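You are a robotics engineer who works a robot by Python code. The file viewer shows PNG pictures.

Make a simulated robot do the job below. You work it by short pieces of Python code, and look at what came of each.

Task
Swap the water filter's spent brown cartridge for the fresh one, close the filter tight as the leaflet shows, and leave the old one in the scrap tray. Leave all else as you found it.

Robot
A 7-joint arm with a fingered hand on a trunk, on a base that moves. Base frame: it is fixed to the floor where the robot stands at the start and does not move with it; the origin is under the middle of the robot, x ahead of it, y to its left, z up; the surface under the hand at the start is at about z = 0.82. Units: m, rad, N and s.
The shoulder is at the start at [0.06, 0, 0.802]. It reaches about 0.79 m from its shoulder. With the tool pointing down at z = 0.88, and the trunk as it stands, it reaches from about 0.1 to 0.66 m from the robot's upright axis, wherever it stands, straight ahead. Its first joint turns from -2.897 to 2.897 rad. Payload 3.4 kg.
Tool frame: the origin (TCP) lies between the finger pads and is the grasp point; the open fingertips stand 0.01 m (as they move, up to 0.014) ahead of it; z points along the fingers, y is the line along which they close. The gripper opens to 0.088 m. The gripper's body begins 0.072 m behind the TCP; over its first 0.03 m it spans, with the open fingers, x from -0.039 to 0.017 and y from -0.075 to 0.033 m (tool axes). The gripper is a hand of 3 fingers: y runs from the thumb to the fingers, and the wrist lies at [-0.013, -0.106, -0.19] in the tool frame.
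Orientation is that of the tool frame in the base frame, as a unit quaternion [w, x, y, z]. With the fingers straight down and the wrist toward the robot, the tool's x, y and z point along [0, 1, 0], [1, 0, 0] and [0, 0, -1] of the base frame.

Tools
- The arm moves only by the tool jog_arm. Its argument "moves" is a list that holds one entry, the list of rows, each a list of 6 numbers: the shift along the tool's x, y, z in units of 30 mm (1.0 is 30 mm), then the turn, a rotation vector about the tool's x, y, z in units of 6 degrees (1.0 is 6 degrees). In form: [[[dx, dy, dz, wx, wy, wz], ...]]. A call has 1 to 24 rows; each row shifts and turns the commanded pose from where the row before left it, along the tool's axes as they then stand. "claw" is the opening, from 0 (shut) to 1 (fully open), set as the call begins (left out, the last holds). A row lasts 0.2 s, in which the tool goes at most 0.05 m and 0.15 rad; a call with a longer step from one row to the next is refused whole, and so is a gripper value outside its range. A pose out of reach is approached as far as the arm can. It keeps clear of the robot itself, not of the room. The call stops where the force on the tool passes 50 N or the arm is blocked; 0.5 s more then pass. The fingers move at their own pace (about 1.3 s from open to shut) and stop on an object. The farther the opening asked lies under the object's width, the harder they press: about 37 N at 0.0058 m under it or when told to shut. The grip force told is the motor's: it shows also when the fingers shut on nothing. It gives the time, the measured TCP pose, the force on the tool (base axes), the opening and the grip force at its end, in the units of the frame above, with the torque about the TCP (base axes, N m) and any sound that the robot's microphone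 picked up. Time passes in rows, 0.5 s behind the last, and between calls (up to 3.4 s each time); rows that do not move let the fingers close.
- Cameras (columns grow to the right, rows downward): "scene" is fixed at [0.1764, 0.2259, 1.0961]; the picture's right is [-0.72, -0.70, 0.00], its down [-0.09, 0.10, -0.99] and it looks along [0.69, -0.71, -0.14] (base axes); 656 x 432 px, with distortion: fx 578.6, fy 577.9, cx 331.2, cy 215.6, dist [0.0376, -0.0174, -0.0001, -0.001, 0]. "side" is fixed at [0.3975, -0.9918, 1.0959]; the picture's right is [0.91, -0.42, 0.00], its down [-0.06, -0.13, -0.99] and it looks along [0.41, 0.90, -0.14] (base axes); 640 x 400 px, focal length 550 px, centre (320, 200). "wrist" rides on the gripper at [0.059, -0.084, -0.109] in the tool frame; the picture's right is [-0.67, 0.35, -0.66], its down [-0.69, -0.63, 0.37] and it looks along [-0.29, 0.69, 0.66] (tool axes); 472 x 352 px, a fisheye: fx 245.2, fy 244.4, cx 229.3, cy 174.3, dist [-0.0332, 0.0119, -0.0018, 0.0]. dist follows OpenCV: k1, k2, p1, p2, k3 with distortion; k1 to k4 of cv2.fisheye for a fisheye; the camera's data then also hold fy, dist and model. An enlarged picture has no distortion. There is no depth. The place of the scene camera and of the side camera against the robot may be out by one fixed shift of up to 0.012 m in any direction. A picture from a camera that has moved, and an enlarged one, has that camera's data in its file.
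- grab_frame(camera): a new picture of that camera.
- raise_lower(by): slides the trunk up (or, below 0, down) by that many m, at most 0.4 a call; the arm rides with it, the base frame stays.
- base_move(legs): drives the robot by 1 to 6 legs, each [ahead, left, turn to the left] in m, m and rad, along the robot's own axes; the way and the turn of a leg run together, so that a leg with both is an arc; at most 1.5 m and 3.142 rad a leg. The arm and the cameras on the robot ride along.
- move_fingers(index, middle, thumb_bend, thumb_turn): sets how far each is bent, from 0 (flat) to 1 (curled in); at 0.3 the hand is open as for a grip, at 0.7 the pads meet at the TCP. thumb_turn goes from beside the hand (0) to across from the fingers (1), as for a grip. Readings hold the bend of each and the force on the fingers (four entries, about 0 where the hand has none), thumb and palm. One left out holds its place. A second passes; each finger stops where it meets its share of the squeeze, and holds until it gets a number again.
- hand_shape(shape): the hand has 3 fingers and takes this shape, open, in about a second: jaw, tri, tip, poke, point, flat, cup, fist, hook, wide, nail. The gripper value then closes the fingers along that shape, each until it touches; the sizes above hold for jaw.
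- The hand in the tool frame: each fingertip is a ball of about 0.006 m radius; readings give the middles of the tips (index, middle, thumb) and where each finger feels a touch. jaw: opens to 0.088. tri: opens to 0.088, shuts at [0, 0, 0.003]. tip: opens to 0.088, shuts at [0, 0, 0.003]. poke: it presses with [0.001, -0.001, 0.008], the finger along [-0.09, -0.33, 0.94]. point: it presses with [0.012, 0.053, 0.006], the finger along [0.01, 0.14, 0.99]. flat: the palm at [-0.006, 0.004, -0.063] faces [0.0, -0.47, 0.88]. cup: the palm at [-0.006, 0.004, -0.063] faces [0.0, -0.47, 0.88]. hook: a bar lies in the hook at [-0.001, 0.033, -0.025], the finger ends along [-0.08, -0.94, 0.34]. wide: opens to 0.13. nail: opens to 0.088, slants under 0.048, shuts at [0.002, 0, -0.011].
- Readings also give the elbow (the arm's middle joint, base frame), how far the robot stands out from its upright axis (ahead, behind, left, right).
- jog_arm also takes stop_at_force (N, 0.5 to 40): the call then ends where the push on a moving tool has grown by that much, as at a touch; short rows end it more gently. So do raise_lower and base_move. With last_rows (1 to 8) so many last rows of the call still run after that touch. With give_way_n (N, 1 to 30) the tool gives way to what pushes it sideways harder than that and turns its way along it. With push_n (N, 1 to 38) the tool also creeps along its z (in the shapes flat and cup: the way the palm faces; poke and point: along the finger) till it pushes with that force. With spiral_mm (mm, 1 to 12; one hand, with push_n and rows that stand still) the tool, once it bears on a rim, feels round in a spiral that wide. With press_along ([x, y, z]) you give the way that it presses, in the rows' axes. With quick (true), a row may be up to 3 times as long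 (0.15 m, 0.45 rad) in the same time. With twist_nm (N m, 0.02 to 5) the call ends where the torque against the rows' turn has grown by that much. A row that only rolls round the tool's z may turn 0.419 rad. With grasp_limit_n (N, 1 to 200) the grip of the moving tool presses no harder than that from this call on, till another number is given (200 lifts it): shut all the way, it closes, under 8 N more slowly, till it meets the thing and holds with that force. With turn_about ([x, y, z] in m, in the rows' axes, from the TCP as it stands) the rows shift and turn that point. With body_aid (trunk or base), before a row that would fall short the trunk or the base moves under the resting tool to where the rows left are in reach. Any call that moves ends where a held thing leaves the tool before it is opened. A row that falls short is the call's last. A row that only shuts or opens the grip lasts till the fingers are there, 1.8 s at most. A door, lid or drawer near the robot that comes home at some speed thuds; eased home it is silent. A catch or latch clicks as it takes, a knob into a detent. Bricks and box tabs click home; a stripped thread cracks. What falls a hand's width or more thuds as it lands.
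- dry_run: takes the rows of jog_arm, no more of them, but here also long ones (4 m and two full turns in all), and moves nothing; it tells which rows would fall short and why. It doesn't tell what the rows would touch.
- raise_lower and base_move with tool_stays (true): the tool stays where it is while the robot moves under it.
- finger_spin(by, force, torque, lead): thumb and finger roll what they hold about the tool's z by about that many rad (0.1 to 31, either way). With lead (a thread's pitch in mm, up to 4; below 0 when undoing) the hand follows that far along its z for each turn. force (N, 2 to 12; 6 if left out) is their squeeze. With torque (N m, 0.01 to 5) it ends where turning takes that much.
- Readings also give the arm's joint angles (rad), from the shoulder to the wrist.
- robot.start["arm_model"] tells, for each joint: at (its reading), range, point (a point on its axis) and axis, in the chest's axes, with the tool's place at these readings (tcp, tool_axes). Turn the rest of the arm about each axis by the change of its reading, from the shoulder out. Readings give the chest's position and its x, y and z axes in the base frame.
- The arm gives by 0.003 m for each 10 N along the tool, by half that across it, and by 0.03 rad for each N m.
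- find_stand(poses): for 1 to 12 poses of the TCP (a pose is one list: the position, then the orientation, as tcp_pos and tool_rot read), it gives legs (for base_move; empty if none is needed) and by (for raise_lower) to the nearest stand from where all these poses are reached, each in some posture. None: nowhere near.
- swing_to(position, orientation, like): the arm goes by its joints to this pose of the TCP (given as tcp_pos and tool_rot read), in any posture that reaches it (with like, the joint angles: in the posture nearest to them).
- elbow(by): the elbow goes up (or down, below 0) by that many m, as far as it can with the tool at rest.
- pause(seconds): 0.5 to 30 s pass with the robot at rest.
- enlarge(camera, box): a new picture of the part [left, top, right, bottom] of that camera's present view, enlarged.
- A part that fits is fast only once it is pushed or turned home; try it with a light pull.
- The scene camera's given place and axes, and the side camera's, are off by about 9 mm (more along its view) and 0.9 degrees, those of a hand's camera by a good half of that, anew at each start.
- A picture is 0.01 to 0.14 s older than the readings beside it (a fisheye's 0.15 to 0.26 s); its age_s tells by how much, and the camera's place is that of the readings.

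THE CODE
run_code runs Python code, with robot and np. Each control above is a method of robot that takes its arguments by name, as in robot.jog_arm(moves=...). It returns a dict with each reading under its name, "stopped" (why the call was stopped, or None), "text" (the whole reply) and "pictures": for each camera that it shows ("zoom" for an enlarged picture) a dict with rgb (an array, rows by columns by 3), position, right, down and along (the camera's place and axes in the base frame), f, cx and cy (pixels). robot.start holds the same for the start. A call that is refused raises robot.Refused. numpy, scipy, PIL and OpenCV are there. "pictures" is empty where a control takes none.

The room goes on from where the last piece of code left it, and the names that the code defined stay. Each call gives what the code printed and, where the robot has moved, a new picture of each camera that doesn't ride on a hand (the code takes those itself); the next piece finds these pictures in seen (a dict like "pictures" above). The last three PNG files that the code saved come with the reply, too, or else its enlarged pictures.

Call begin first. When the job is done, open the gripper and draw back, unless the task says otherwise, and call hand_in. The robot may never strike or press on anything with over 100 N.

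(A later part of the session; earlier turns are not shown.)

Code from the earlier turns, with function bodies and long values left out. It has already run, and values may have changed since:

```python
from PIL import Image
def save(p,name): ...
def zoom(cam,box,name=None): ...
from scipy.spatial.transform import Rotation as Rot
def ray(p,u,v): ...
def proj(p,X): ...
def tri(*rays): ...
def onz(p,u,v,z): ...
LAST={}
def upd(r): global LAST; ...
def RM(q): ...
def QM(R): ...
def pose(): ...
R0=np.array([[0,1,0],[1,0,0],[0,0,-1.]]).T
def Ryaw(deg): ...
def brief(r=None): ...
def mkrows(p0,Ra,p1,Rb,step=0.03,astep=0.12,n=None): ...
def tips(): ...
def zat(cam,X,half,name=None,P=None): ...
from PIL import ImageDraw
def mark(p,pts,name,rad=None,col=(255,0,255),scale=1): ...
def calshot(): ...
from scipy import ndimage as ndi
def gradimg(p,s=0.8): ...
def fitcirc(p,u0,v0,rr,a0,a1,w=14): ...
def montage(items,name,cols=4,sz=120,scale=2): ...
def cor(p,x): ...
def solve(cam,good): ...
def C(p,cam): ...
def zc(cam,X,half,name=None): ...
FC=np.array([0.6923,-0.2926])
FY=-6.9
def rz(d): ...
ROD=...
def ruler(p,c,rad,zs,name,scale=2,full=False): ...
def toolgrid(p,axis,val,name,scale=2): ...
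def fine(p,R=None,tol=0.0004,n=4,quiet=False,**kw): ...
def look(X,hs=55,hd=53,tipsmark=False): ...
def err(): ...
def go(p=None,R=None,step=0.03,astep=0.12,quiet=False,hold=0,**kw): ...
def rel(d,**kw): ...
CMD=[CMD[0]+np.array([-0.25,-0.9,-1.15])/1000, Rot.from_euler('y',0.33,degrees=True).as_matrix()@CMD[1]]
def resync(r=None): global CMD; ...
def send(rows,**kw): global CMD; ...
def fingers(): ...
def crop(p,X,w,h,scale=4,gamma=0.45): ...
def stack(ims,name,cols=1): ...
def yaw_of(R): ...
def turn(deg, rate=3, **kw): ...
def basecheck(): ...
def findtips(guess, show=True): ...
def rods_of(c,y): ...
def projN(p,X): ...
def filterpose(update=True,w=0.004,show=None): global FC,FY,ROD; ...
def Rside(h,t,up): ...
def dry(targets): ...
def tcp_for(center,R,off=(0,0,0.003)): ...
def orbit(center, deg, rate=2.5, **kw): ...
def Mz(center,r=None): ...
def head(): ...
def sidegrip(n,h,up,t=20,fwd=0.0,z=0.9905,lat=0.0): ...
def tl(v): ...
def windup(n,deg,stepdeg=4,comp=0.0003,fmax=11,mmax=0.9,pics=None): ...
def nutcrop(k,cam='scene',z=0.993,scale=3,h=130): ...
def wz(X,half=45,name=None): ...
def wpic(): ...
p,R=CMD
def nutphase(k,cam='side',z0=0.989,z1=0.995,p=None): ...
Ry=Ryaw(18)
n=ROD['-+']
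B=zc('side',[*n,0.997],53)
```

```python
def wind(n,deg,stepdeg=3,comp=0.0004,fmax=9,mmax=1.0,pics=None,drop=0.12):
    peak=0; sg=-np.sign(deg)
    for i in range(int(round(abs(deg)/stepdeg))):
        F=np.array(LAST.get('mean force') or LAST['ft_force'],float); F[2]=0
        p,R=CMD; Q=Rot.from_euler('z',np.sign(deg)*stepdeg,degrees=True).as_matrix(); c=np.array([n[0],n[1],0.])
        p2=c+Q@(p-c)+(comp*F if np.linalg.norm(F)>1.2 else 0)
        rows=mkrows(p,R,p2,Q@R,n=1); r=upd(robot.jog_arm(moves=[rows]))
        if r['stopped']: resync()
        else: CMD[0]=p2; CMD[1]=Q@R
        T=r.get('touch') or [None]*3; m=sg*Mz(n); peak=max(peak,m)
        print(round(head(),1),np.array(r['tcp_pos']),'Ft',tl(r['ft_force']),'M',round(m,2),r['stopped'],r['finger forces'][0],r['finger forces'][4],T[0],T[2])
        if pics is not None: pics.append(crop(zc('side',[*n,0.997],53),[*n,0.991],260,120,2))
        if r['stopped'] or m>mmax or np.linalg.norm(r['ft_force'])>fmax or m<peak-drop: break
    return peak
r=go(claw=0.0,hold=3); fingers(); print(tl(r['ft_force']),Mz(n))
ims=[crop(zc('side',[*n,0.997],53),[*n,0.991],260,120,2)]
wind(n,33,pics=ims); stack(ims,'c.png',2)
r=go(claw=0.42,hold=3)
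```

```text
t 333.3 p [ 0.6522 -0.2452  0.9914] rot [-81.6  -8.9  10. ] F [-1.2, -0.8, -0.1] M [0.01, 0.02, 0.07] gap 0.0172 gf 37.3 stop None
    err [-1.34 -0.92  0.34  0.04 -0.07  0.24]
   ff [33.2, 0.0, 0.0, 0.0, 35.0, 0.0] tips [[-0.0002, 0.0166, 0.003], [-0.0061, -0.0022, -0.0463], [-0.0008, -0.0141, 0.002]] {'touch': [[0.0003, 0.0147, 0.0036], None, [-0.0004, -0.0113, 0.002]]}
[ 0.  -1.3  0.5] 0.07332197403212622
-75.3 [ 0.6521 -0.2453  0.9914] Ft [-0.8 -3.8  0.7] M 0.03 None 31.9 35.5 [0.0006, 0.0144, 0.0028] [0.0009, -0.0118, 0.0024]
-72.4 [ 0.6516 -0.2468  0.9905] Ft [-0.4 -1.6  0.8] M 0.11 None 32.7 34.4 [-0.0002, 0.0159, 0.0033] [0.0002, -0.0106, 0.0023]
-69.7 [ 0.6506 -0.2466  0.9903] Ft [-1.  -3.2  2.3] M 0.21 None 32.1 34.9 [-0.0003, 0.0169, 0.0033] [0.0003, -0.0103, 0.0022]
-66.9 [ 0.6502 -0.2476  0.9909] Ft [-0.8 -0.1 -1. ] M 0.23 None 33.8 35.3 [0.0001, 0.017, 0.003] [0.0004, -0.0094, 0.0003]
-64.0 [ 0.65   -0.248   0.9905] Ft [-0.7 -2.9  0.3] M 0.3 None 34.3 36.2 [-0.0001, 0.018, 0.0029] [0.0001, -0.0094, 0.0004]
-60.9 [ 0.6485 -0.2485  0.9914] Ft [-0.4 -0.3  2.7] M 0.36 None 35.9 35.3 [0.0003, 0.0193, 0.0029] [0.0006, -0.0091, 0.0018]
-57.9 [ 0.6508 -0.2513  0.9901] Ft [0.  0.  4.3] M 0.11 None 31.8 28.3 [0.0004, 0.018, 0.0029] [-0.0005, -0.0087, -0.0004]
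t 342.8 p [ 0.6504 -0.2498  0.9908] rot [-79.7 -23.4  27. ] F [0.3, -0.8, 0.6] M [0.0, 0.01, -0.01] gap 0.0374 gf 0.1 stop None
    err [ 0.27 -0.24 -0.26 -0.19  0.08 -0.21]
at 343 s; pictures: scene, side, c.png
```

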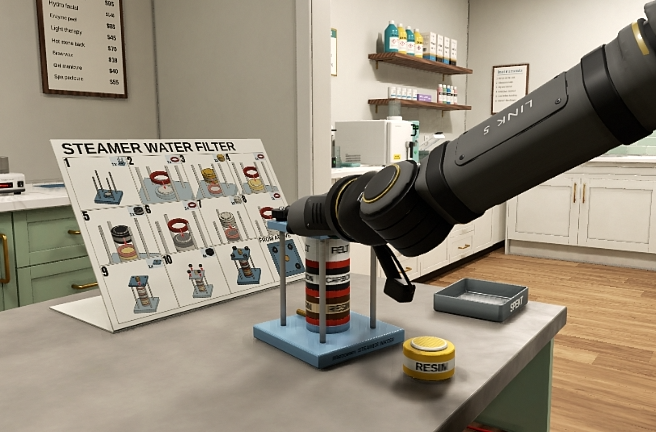

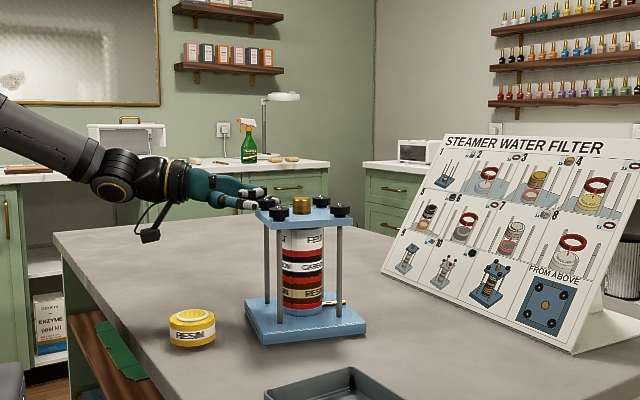

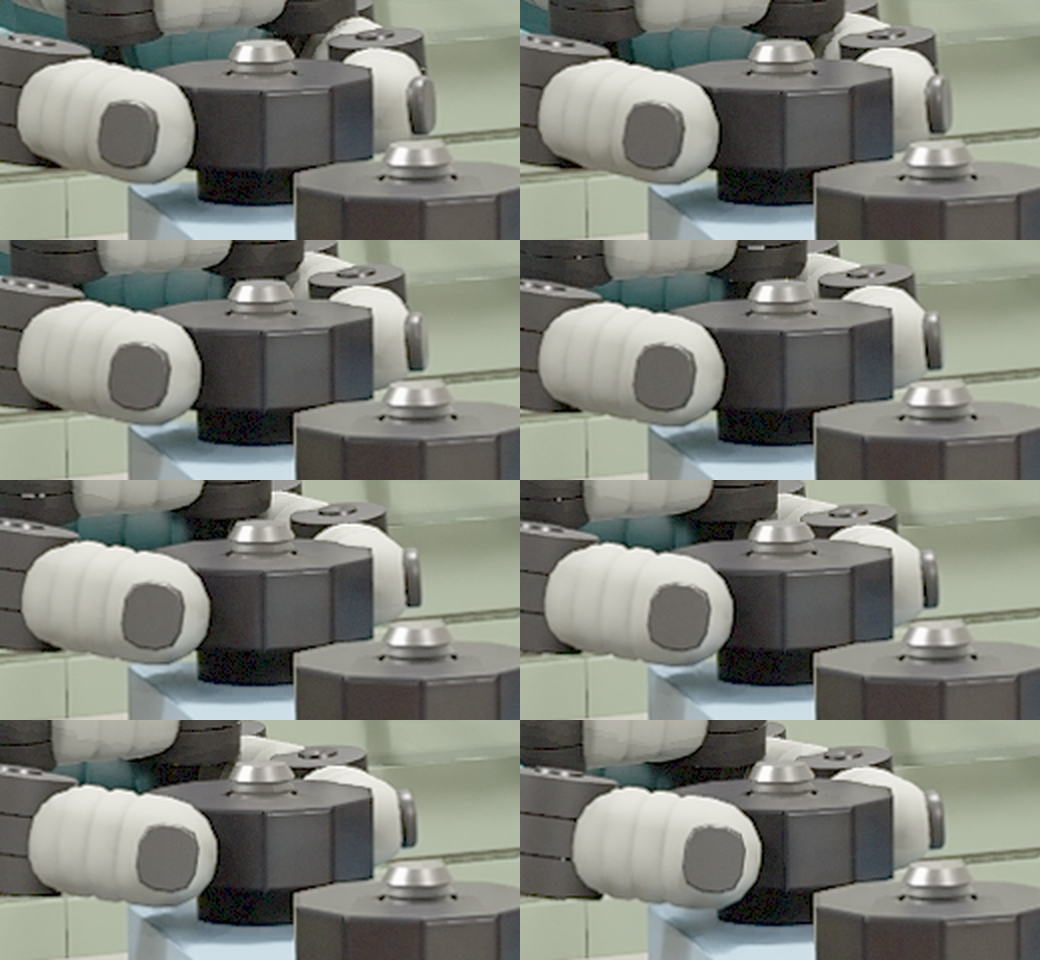

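```python
Rg=Rside(-62,8,False); go(tcp_for([*n,0.9905],Rg),Rg,step=0.003,astep=0.05)
r=go(claw=0.0,hold=3); fingers(); print(tl(r['ft_force']),Mz(n))
wind(n,-21,mmax=0.38)
r=go(claw=0.42,hold=3)
go(CMD[0]+[0,0,0.045],CMD[1],step=0.01)
ps=filterpose(); print(nutphase('-+','side'))
go([0.62,-0.14,1.06],R0,astep=0.1); print(LAST['joint angles'])
r=resync(robot.swing_to(position=[0.62,-0.12,1.05],orientation=QM(Ryaw(-14)),like=[0,0.2,0,1.4,0,1.1,0])); print(LAST['joint angles'],LAST['elbow'])
```

```text
t 344.0 p [ 0.6524 -0.2443  0.9908] rot [-80.3 -19.9  23.2] F [-0.1, -1.4, -0.6] M [0.01, 0.01, -0.01] gap 0.0374 gf 0.1 stop None
    err [-0.45 -0.32 -0.09 -0.05  0.13  0.01]
t 345.8 p [ 0.6516 -0.2423  0.9905] rot [-80.3 -19.9  23.3] F [-2.7, 2.7, 0.5] M [-0.01, 0.01, 0.09] gap 0.0174 gf 36.9 stop None
    err [-1.25  1.68 -0.39 -0.12  0.17  0.09]
   ff [32.4, 0.0, 0.0, 0.0, 33.6, 0.0] tips [[-0.0005, 0.0158, 0.0038], [-0.0069, -0.0023, -0.0463], [0.0001, -0.0164, 0.0019]] {'touch': [[0.0001, 0.0149, 0.004], None, [0.0, -0.0136, 0.0031]]}
[ 0.  -1.1 -3.7] 0.09388881223901518
-64.6 [ 0.6518 -0.2419  0.9904] Ft [ 0.2 -0.8 -2.5] M 0.16 None 32.2 32.7 [0.0001, 0.0141, 0.0041] [0.0, -0.0131, 0.0033]
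-67.5 [ 0.6523 -0.2415  0.991 ] Ft [-0.4 -1.  -2. ] M 0.22 None 33.9 33.0 [0.0004, 0.013, 0.0038] [-0.0001, -0.0128, 0.0033]
-70.6 [ 0.6525 -0.2407  0.9898] Ft [-1.   0.5 -1.1] M 0.36 None 35.5 32.1 [0.0003, 0.0124, 0.0038] [0.0001, -0.0134, 0.0019]
-73.9 [ 0.6518 -0.2363  0.9906] Ft [ 1.4  0.2 -8.8] M 0.05 None 26.0 25.2 [0.0002, 0.0118, 0.0036] [-0.0003, -0.0107, 0.0026]
t 351.6 p [ 0.6519 -0.2362  0.9901] rot [-81.4 -11.3  13.4] F [0.3, -1.0, -0.3] M [0.0, -0.05, 0.0] gap 0.0354 gf 0.1 stop None
    err [-0.05  5.59 -0.79  0.03  0.16  0.09]
t 353.1 p [ 0.6523 -0.2413  1.0348] rot [-81.4 -11.3  13.4] F [0.3, -0.8, -0.2] M [0.0, 0.0, 0.03] gap 0.0354 gf 0.0 stop None
    err [ 0.27  0.38 -0.85 -0.03  0.17  0.02]
filter [ 0.6907 -0.2935] -7.27 r 3.84 score 83.26 shift mm [0. 0.]
(np.float64(35.0), np.float64(2.69))
t 356.6 p [ 0.6203 -0.1417  1.0616] rot [ 0.1  0.1 -0.3] F [0.2, 0.2, -0.2] M [-0.02, 0.0, -0.02] gap 0.0354 gf 0.1 stop None
    err [ 0.22 -1.24  1.17  0.06  0.06 -0.24]
[-1.595, -0.038, -1.253, 1.405, -0.257, 1.14, 0.368]
[-0.873, 0.049, -0.459, 1.377, -0.382, 1.21, 0.7] [0.2388, -0.2282, 1.1557]
at 358 s; pictures: scene, side, 426_zoom.png, 427_zoom.png, 428_zoom.png
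```

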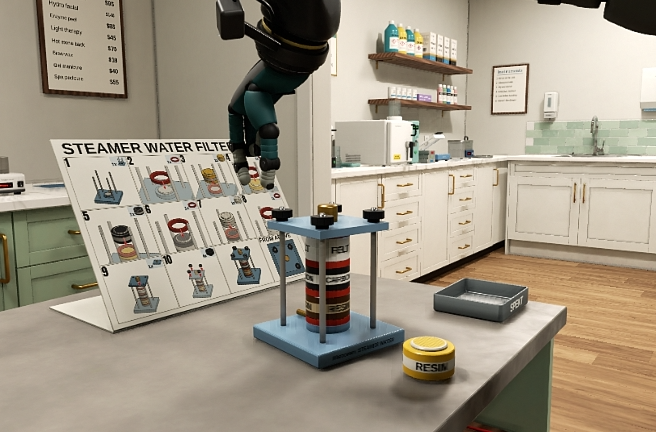

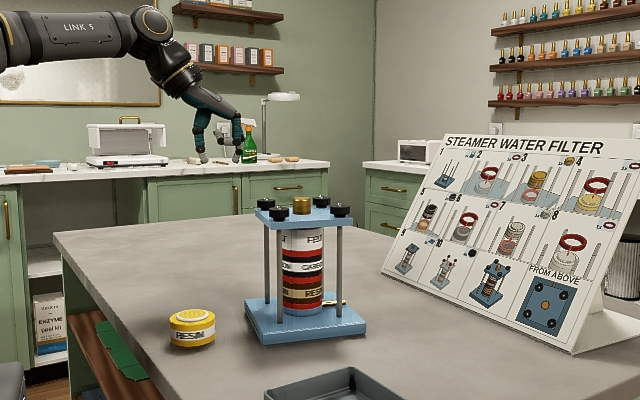

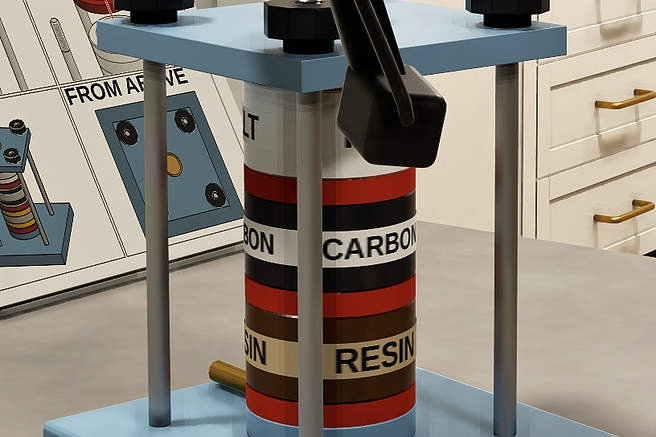

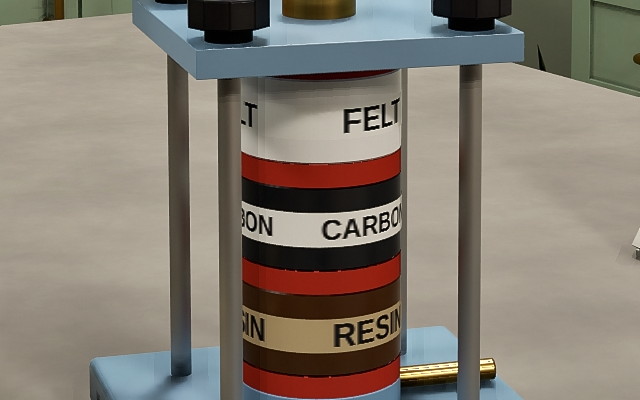

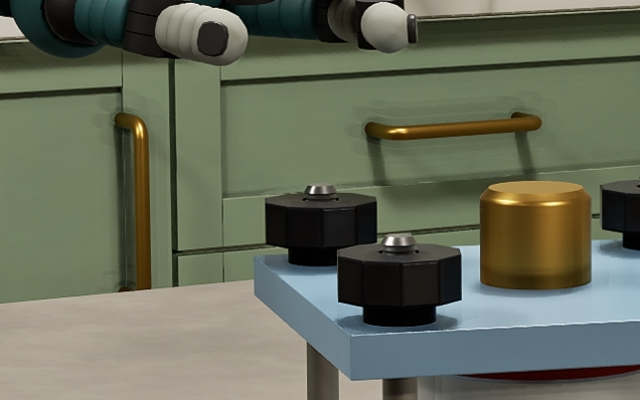

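```python
n=ROD['-+']; Ry=Ryaw(17)
go([*n,1.04],Ry,quiet=True,claw=0.42); go([*n,1.015],Ry,step=0.01,quiet=True); go([*n,0.9965],Ry,stop_at_force=4,step=0.005)
r=go(claw=0.0,hold=3); fingers()
ims=[crop(zc('scene',[*n,0.997],55),[*n,0.991],300,140,2)]
for i in range(7):
    r=upd(robot.jog_arm(moves=[[[0,0,0.002/0.03,0,0,0],[0]*6,[0]*6]])); ff=r['finger forces']; print(r['tcp_pos'],r.get('mean force'),ff[0],ff[4],r['fingertips'][0],r['fingertips'][2],r.get('touch'),r['stopped'])
    ims.append(crop(zc('scene',[*n,0.997],55),[*n,0.991],300,140,2))
    if r['stopped'] or r['ft_force'][2]>32: break
for i in range(3):
    r=upd(robot.pause(seconds=1)); print(r['tcp_pos'],r.get('mean force'))
send([[0,0,-0.002/0.03,0,0,0]]*4); resync()
go(claw=0.42,hold=3); go([*n,1.04],R0,step=0.015)
stack(ims,'c.png',2)
```

```text
t 362.8 p [ 0.6549 -0.2468  0.9961] rot [ 0.  -0.2 16.8] F [0.0, -0.5, -0.1] M [0.0, -0.01, 0.01] gap 0.0354 gf 0.0 stop None
    err [ 0.35 -0.19 -0.27  0.02 -0.11 -0.11]
t 364.7 p [ 0.6544 -0.2471  0.9956] rot [ 0.  -0.2 16.8] F [-2.1, -0.7, -0.5] M [0.0, -0.01, -0.03] gap 0.0185 gf 37.3 stop None
    err [-0.15 -0.49 -0.77  0.02 -0.11 -0.11]
   ff [32.6, 0.0, 0.1, 0.0, 34.7, 0.0] tips [[0.0011, 0.0163, 0.003], [-0.0082, -0.0022, -0.0476], [-0.0001, -0.0161, 0.0021]] {'touch': [[0.0011, 0.0142, 0.0022], None, [0.0003, -0.0124, 0.0018]]}
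[0.6537, -0.2465, 0.9942] [-1.42, -0.46, 1.14] 33.1 35.3 [0.0011, 0.0163, 0.003] [-0.0001, -0.0161, 0.0021] [[0.0007, 0.0142, 0.0029], None, [0.0004, -0.0133, 0.0019]] None
[0.6535, -0.2476, 0.9953] [-2.67, -0.73, 4.84] 33.4 36.3 [0.0011, 0.0163, 0.003] [-0.0001, -0.0161, 0.0021] [[0.0009, 0.0142, 0.0033], None, [-0.0006, -0.0131, 0.0026]] None
[0.6534, -0.2476, 0.9949] [-2.61, -0.75, 7.37] 33.7 36.4 [0.0011, 0.0163, 0.003] [-0.0001, -0.0161, 0.0021] [[0.0016, 0.0139, 0.0028], None, [-0.0006, -0.012, 0.0019]] None
[0.6524, -0.2487, 0.9932] [-2.76, -0.69, 11.57] 33.7 36.7 [-0.0003, 0.0159, 0.003] [-0.0001, -0.0161, 0.0021] [[0.0011, 0.014, 0.002], None, [0.0001, -0.0134, 0.0022]] None
[0.6521, -0.2487, 0.9928] [-3.1, -1.17, 14.08] 34.0 36.8 [-0.0003, 0.0173, 0.003] [0.0003, -0.0144, 0.0023] [[-0.0003, 0.0152, 0.0032], None, [0.0006, -0.0122, 0.0015]] None
[0.6536, -0.2469, 0.9915] [-4.82, -0.78, 17.74] 33.9 39.7 [-0.0003, 0.0171, 0.0025] [0.0001, -0.0161, 0.0021] [[0.0007, 0.0148, 0.0015], None, [0.0002, -0.0132, 0.0015]] None
[0.6533, -0.2469, 0.9911] [-3.72, -0.76, 20.37] 34.3 38.3 [-0.0003, 0.0171, 0.0025] [-0.0003, -0.0153, 0.0024] [[0.001, 0.0146, 0.0017], None, [0.0001, -0.0123, 0.0016]] None
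[0.6532, -0.2469, 0.9911] [-4.12, -0.95, 20.79]
[0.6532, -0.2469, 0.9911] [-3.86, -0.82, 20.57]
[0.6532, -0.2469, 0.9911] [-3.95, -0.81, 20.45]
t 376.4 p [ 0.6527 -0.2479  0.9952] rot [-0.1 -0.2 17. ] F [0.8, 0.3, 0.0] M [0.02, 0.0, -0.04] gap 0.0381 gf 0.1 stop None
    err [ 1.   -1.7   0.9   0.07  0.09  0.16]
t 377.8 p [ 0.6587 -0.2467  1.0352] rot [-0.1 -0.1  0.2] F [0.0, 0.0, 0.6] M [-0.03, 0.02, -0.02] gap 0.0381 gf 0.0 stop None
    err [ 1.31 -0.06 -1.46 -0.02 -0.02  0.05]
at 378 s; pictures: scene, side, c.png
```

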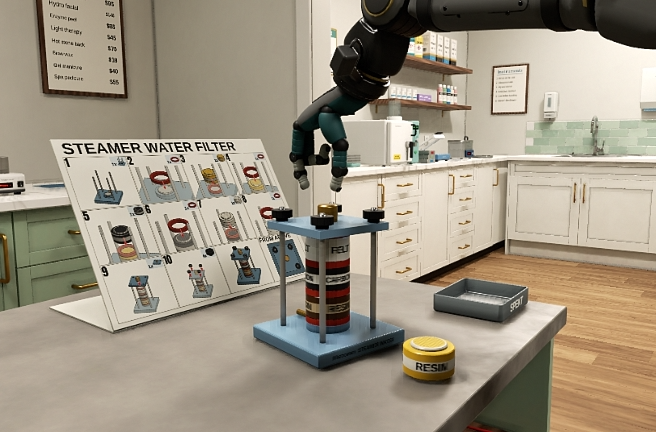

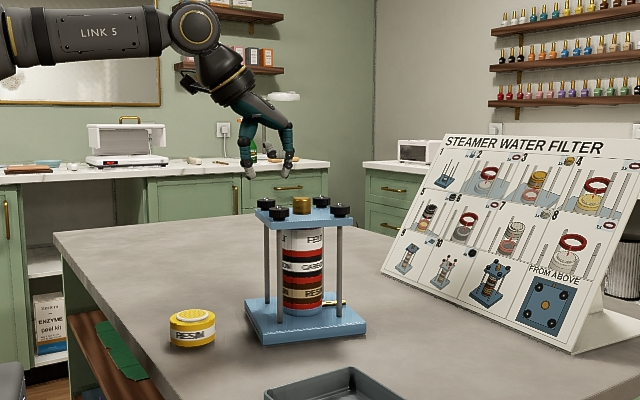

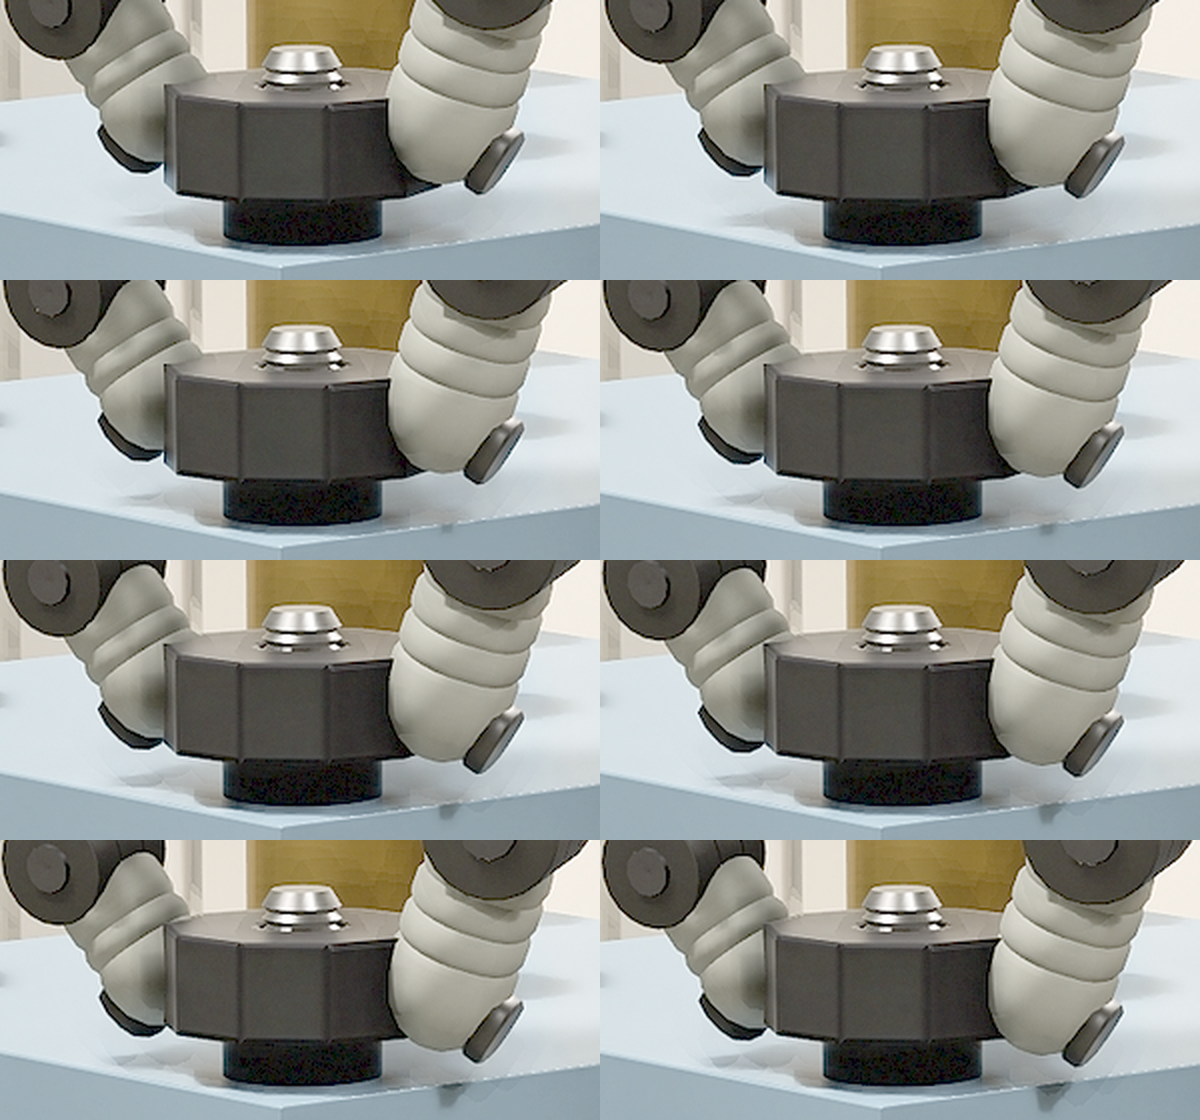

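```python
ps=filterpose(); n=ROD['--']
go([n[0]-0.01,n[1]-0.03,1.05],Rside(58,3,True),astep=0.1,claw=0.38); print(LAST['joint angles'])
sidegrip(n,58,True,t=3,z=0.992)
r=go(claw=0.0,hold=3,grasp_limit_n=4); fingers(); print(tips(),n,tl(r['ft_force']))
A=zc('scene',[*n,0.997],55); mark(A,list(tips()[[0,2]])+[[*n,0.992]],'a.png',0.006,scale=2)
W=wz([*n,0.992],45,'b.png')
```

```text
filter [ 0.6907 -0.2935] -7.26 r 3.84 score 84.14 shift mm [0.01 0.01]
t 382.4 p [ 0.6344 -0.3602  1.0484] rot [ 84.3 -24.2 -26.1] F [-0.4, -0.6, 0.1] M [0.02, -0.01, -0.01] gap 0.0308 gf 0.0 stop None
    err [ 0.34 -0.2  -0.87 -0.03  0.21 -0.19]
[-0.346, -0.014, -1.049, 2.061, 1.765, 1.101, -0.552]
t 385.3 p [ 0.6419 -0.3325  0.9924] rot [ 84.6 -24.  -25.7] F [0.3, 0.2, 0.2] M [-0.01, -0.01, 0.04] gap 0.0308 gf 0.1 stop None
    err [-0.2  -0.09  0.17  0.05  0.14  0.04]
t 386.7 p [ 0.6424 -0.3321  0.9923] rot [ 84.6 -24.  -25.7] F [0.8, 0.5, -0.1] M [0.0, 0.0, 0.05] gap 0.0221 gf 3.7 stop None
    err [0.3  0.31 0.07 0.05 0.14 0.04]
   ff [4.6, 0.0, 0.1, 0.1, 3.8, 0.0] tips [[-0.0003, 0.0179, 0.0036], [-0.0067, -0.0032, -0.0451], [-0.0001, -0.0175, 0.0034]] {'touch': [[-0.0003, 0.015, 0.0023], None, [-0.0003, -0.0125, 0.0014]]}
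[[ 0.6595 -0.3385  0.9917]
 [ 0.6157 -0.3689  0.988 ]
 [ 0.6293 -0.32    0.9921]] [ 0.6438 -0.3298] [-0.1  0.4  0.9]
at 387 s; pictures: scene, side, a.png, b.png
```

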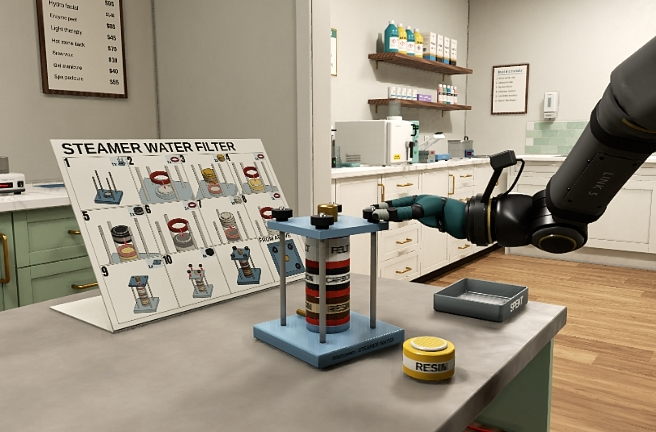

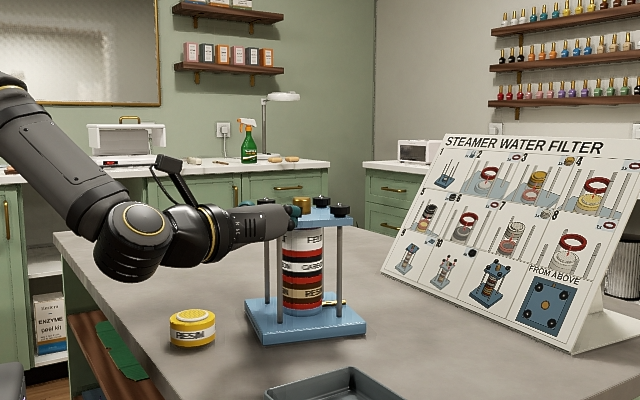

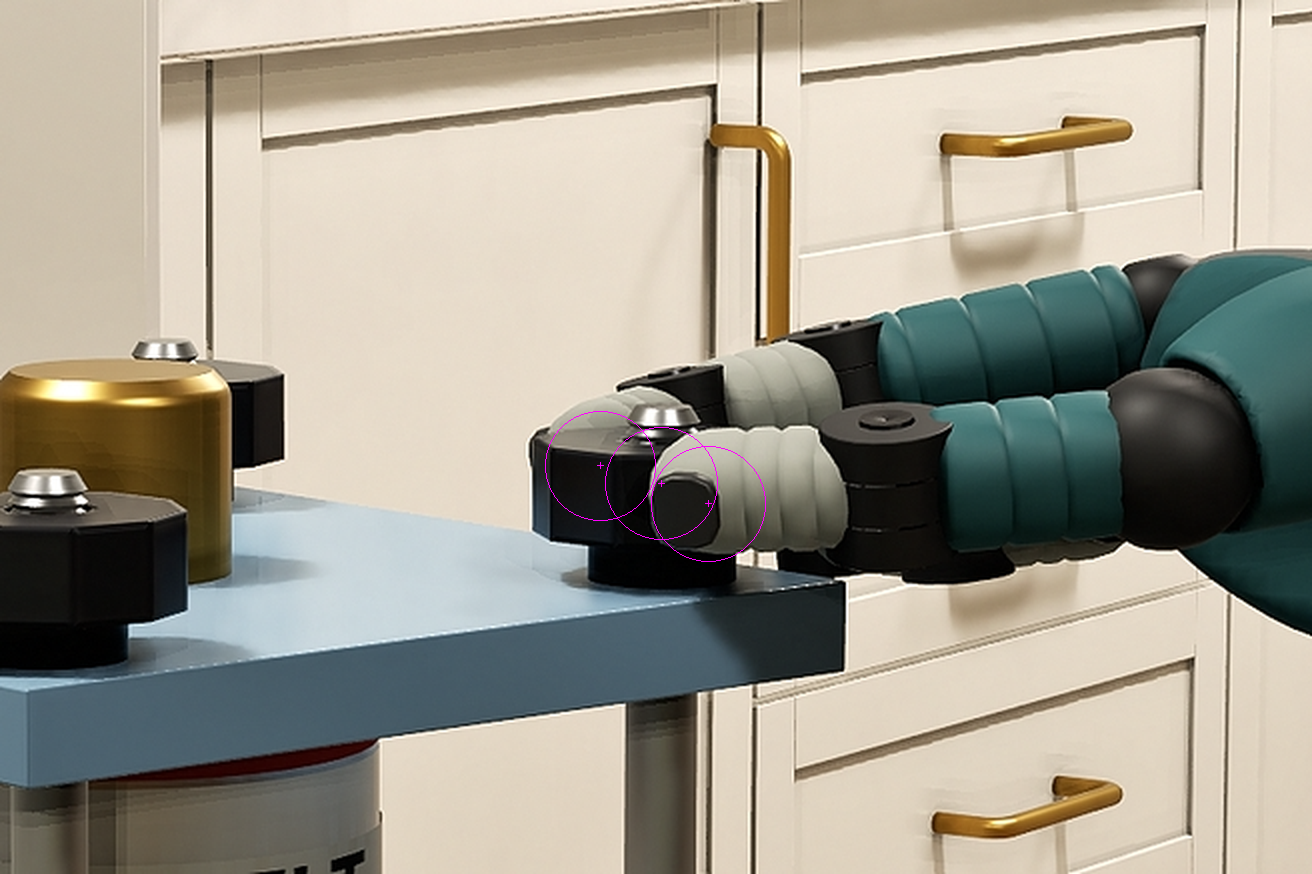

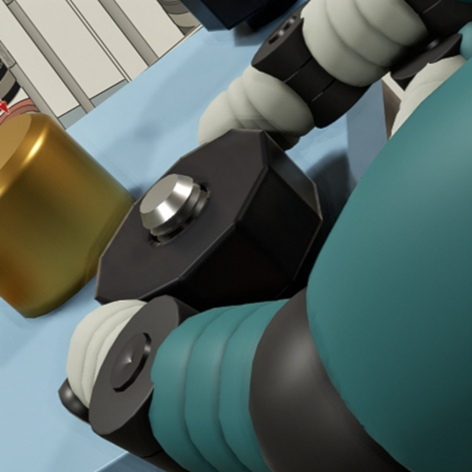

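```python
go(claw=0.36,hold=1,grasp_limit_n=200,quiet=True)
Rg=Rside(59,3,True); d=np.array([np.cos(np.radians(59)),np.sin(np.radians(59))])
go(tcp_for([*(n-0.0005*d),0.9908],Rg),Rg,step=0.001)
r=go(claw=0.0,hold=3); fingers(); print(tl(r['ft_force']),Mz(n))
def azim(n,vx):
    T=tips(); a=[np.degrees(np.arctan2(*(T[i,:2]-n)[::-1])) for i in (0,2)]
    return [round((x-vx)%36,1) for x in a]
print(azim(n,35.5))
def wind(n,deg,stepdeg=3,comp=0.0003,fmax=9,mmax=1.0,drop=0.15,vx=35.5,pic=None):
    peak=0; sg=-np.sign(deg)
    for i in range(int(round(abs(deg)/stepdeg))):
        F=np.array(LAST.get('mean force') or LAST['ft_force'],float); F[2]=0
        p,R=CMD; Q=Rot.from_euler('z',np.sign(deg)*stepdeg,degrees=True).as_matrix(); c=np.array([n[0],n[1],0.])
        p2=c+Q@(p-c)+(comp*F if np.linalg.norm(F)>1.5 else 0)
        rows=mkrows(p,R,p2,Q@R,n=1); r=upd(robot.jog_arm(moves=[rows]))
        if r['stopped']: resync()
        else: CMD[0]=p2; CMD[1]=Q@R
        m=sg*Mz(n); peak=max(peak,m)
        print(round(head(),1),np.array(r['tcp_pos']),'Ft',tl(r['ft_force']),'M',round(m,2),r['stopped'],r['finger forces'][:2],r['finger forces'][4:],azim(n,vx))
        if pic: pic()
        if r['stopped'] or m>mmax or np.linalg.norm(r['ft_force'])>fmax or m<peak-drop: break
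    return peak
ims=[]
def sp(): ims.append(crop(zc('scene',[*n,0.997],55),[*n,0.991],240,110,2))
sp(); wind(n,33,pic=sp); stack(ims,'c.png',3)
r=go(claw=0.40,hold=3)
```

```text
t 389.1 p [ 0.6429 -0.3332  0.9919] rot [ 84.8 -23.2 -24.6] F [0.9, -0.3, 0.3] M [0.02, -0.01, -0.04] gap 0.029 gf 0.1 stop None
    err [ 0.93 -0.37  0.94  0.06  0.11  0.26]
t 390.6 p [ 0.6432 -0.3294  0.9906] rot [ 84.7 -23.1 -24.7] F [1.7, 4.1, 0.3] M [0.01, 0.0, -0.09] gap 0.0173 gf 36.9 stop None
    err [ 1.23  3.43 -0.36  0.02  0.18  0.29]
   ff [32.2, 0.0, 0.1, 0.0, 33.2, 0.0] tips [[-0.0005, 0.0161, 0.0022], [-0.0065, -0.0029, -0.0473], [0.0002, -0.0163, 0.0017]] {'touch': [[-0.0007, 0.0143, 0.0034], None, [0.0008, -0.0131, -0.0001]]}
[ 0.5 -0.6  4.4] -0.09307302607431492
[np.float64(14.1), np.float64(35.8)]
61.6 [ 0.6437 -0.3295  0.9904] Ft [ 0.2 -0.7  6. ] M 0.19 None [30.5, 0.0] [33.9, 0.1] [np.float64(16.8), np.float64(1.3)]
64.5 [ 0.6444 -0.3301  0.9914] Ft [ 0.5 -1.9  2.6] M 0.28 None [31.1, 0.1] [34.7, 0.0] [np.float64(22.1), np.float64(4.6)]
67.4 [ 0.6445 -0.3298  0.9915] Ft [0.3 0.5 2.4] M 0.32 None [32.7, 0.1] [34.1, 0.0] [np.float64(26.0), np.float64(6.5)]
70.6 [ 0.6448 -0.3296  0.9916] Ft [0.2 0.6 2.2] M 0.38 None [33.8, 0.0] [35.8, 0.0] [np.float64(29.9), np.float64(8.7)]
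73.8 [ 0.6447 -0.3225  0.9918] Ft [ 6.9  1.7 10.8] M 0.11 None [26.9, 1.8] [24.3, 0.0] [np.float64(7.7), np.float64(19.9)]
t 398.3 p [ 0.6434 -0.3268  0.9986] rot [ 85.8 -12.4 -12.1] F [-4.5, -5.7, 2.2] M [-0.06, 0.05, -0.09] gap 0.0357 gf 0.0 stop None
    err [-0.54  1.7   7.64 -0.66 -0.55  0.26]
at 398 s; pictures: scene, side, c.png
```

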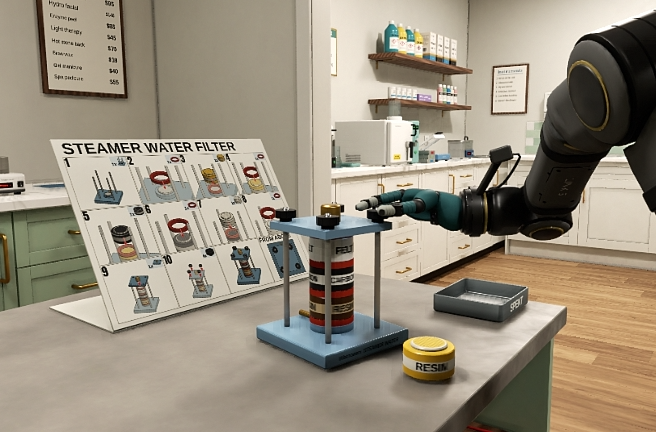

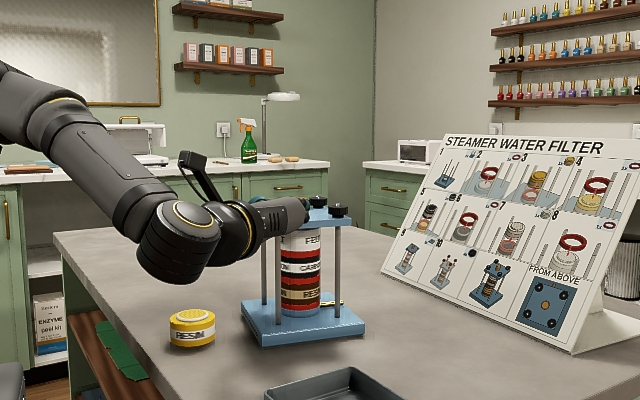

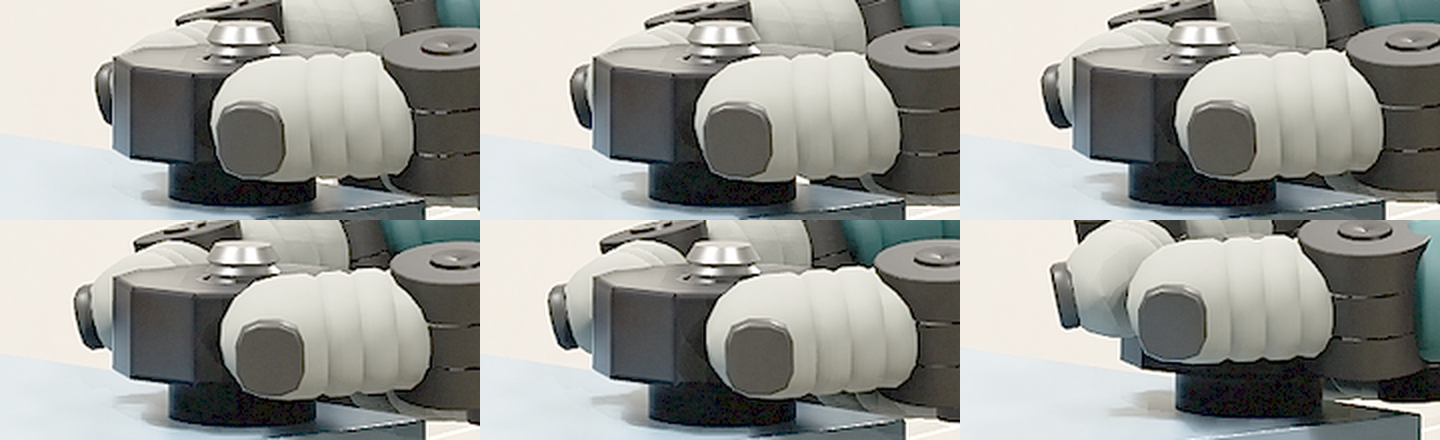

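```python
resync(); rel([-0.002,-0.004,0.012],step=0.004); rel([0,0,0.04],step=0.015); go([*n,1.06],R0,astep=0.1)
def filterpose2():
    global FC,FY,ROD
    ps=filterpose(w=0.009); ps=filterpose(w=0.002); return ps
ps=filterpose2(); print(ROD)
for k in ROD: print(k,nutphase(k,'side'),nutphase(k,'scene') if k!='+-' else '')
mark(ps[0],[[*v,z] for v in ROD.values() for z in (0.87,0.92,0.96)],'a.png'); mark(ps[1],[[*v,z] for v in ROD.values() for z in (0.87,0.92,0.96)],'b.png')
stack([nutcrop(k,'side') for k in ('--','-+','+-','++')],'c.png',2)
```

```text
t 399.7 p [ 0.6418 -0.3333  1.0029] rot [ 86.6 -12.  -12.7] F [-0.3, 0.0, -0.2] M [-0.01, 0.0, 0.01] gap 0.036 gf 0.2 stop None
    err [ 0.12 -0.77 -2.36  0.27  0.17 -0.04]
t 400.9 p [ 0.6403 -0.3342  1.0431] rot [ 86.6 -11.8 -12.7] F [-0.7, -0.2, -1.0] M [-0.02, -0.01, 0.04] gap 0.0361 gf 0.0 stop None
    err [-0.78 -0.95 -1.23  0.16  0.17  0.04]
t 405.1 p [ 0.6454 -0.3304  1.0599] rot [0.  0.2 0. ] F [0.6, 0.3, 0.7] M [-0.02, 0.03, -0.02] gap 0.0361 gf 0.1 stop None
    err [ 1.11 -0.38 -0.07  0.    0.11 -0.  ]
filter [ 0.686  -0.2959] -5.71 r 3.85 score 84.49 shift mm [-4.72 -2.42]
filter [ 0.686  -0.2959] -5.7 r 3.84 score 84.53 shift mm [-0.  0.]
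{'--': array([ 0.6401, -0.3335]), '-+': array([ 0.6484, -0.2499]), '+-': array([ 0.7236, -0.3419]), '++': array([ 0.732 , -0.2583])}
-- (np.float64(0.5), np.float64(3.05)) (np.float64(35.5), np.float64(3.03))
-+ (np.float64(1.0), np.float64(2.83)) (np.float64(1.5), np.float64(3.11))
+- (np.float64(35.0), np.float64(3.02)) 
++ (np.float64(34.0), np.float64(2.91)) (np.float64(1.0), np.float64(3.15))
at 405 s; pictures: scene, side, a.png, b.png, c.png
```

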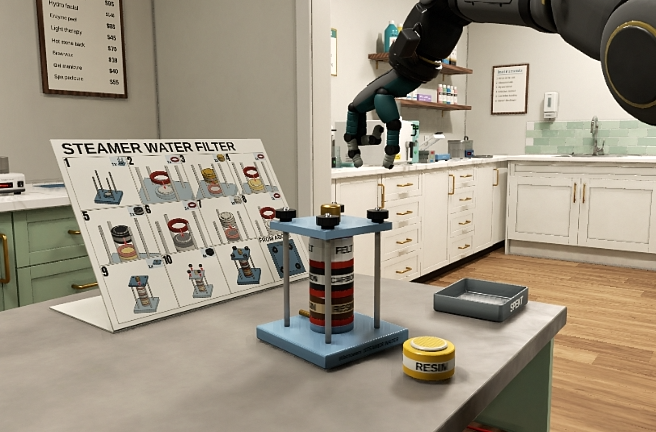

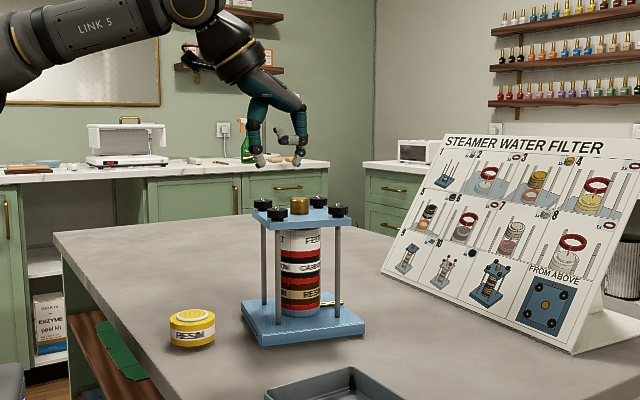

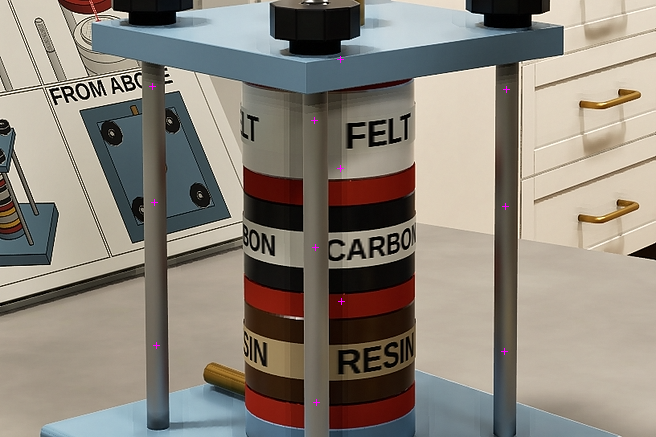

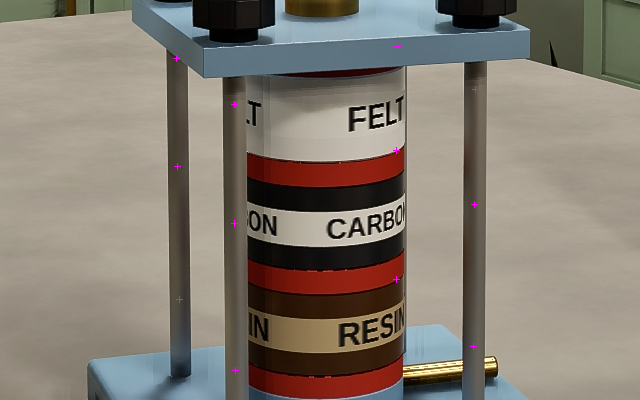

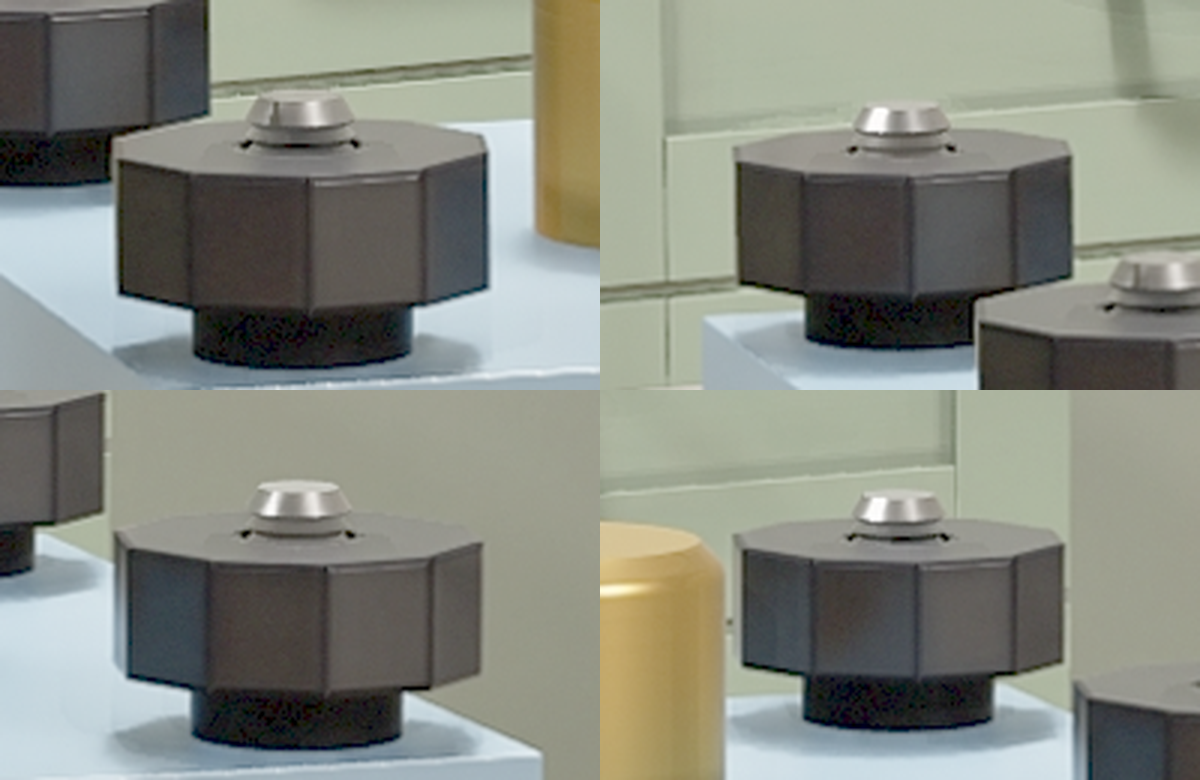

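```python
go([0.62,-0.14,1.06],R0,quiet=True); go([0.62,-0.12,0.99],Ryaw(-14),quiet=True)
def gridim(scale=1):
    P,R=pose(); p=zc('side',P+R@[0,0.01,-0.04],62)
    im=Image.fromarray((255*(np.asarray(p['rgb'])/255.)**0.7).astype(np.uint8)); d=ImageDraw.Draw(im)
    for a in np.arange(-0.06,0.081,0.01):
        for z in np.arange(-0.09,0.021,0.01):
            u,v=proj(p,P+R@np.array([0.005,a,z])); d.ellipse([u-1,v-1,u+1,v+1],fill=(255,255,0) if abs(a)<1e-6 or abs(z)<1e-6 else (0,255,0))
    return im.crop((60,0,580,400))
ims=[]
for ib,tb,tt in ((0.65,0.3,1),(0.75,0.3,1),(0.85,0.3,1),(1.0,0.3,1),(0.3,0.7,1),(0.3,0.8,1),(0.3,0.9,1),(0.3,1.0,1),(0.3,0.3,0)):
    r=upd(robot.move_fingers(index=ib,middle=0.0,thumb_bend=tb,thumb_turn=tt)); r=upd(robot.pause(seconds=0.6)); print(ib,tb,tt,r['bend'],r['fingertips'],r['finger forces']); ims.append(gridim())
stack(ims[:4],'a.png',2); stack(ims[4:8],'b.png',2); stack(ims[8:],'c.png',2)
```

```text
0.65 0.3 1 [0.65, 0.16, 0.33, 0.97] [[0.0054, 0.0109, 0.0032], [-0.0095, 0.0702, -0.0056], [-0.0001, -0.0509, 0.0009]] [0.0, 0.0, 0.0, 0.0, 0.0, 0.0]
0.75 0.3 1 [0.75, 0.0, 0.33, 0.97] [[0.0034, -0.003, -0.0035], [-0.0091, 0.0889, -0.0159], [-0.0001, -0.0509, 0.0009]] [0.1, 0.0, 0.0, 0.0, 0.1, 0.0]
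0.85 0.3 1 [0.85, 0.0, 0.34, 0.97] [[0.0036, -0.014, -0.0223], [-0.0091, 0.0889, -0.0159], [-0.0001, -0.0509, 0.0009]] [0.1, 0.1, 0.0, 0.0, 0.1, 0.1]
1.0 0.3 1 [1.0, 0.0, 0.34, 0.98] [[0.0045, -0.004, -0.0489], [-0.0091, 0.0889, -0.0159], [-0.0001, -0.0509, 0.0009]] [0.0, 0.0, 0.1, 0.1, 0.0, 0.0]
0.3 0.7 1 [0.58, 0.0, 0.72, 1.0] [[0.0043, 0.022, 0.0001], [-0.0091, 0.0889, -0.0159], [-0.0001, -0.007, 0.0033]] [0.0, 0.0, 0.0, 0.0, 0.0, 0.1]
0.3 0.8 1 [0.32, 0.0, 0.95, 0.85] [[0.0053, 0.0495, 0.0025], [-0.0091, 0.0889, -0.0159], [0.0032, 0.0094, -0.0035]] [0.1, 0.1, 0.0, 0.1, 0.0, 0.1]
0.3 0.9 1 [0.32, 0.0, 1.0, 0.51] [[0.0053, 0.0495, 0.0025], [-0.0091, 0.0889, -0.0159], [0.0241, 0.0171, -0.0124]] [0.1, 0.1, 0.1, 0.1, 0.0, 0.0]
0.3 1.0 1 [0.32, 0.0, 1.0, 0.29] [[0.0053, 0.0495, 0.0025], [-0.0091, 0.0889, -0.0159], [0.0272, 0.0322, -0.0344]] [0.0, 0.1, 0.0, 0.0, 0.1, 0.1]
0.3 0.3 0 [0.32, 0.0, 0.29, 0.01] [[0.0053, 0.0495, 0.0025], [-0.0091, 0.0889, -0.0159], [0.0916, -0.0248, -0.0677]] [0.0, 0.1, 0.0, 0.0, 0.0, 0.0]
at 425 s; pictures: scene, side, a.png, b.png, c.png
```

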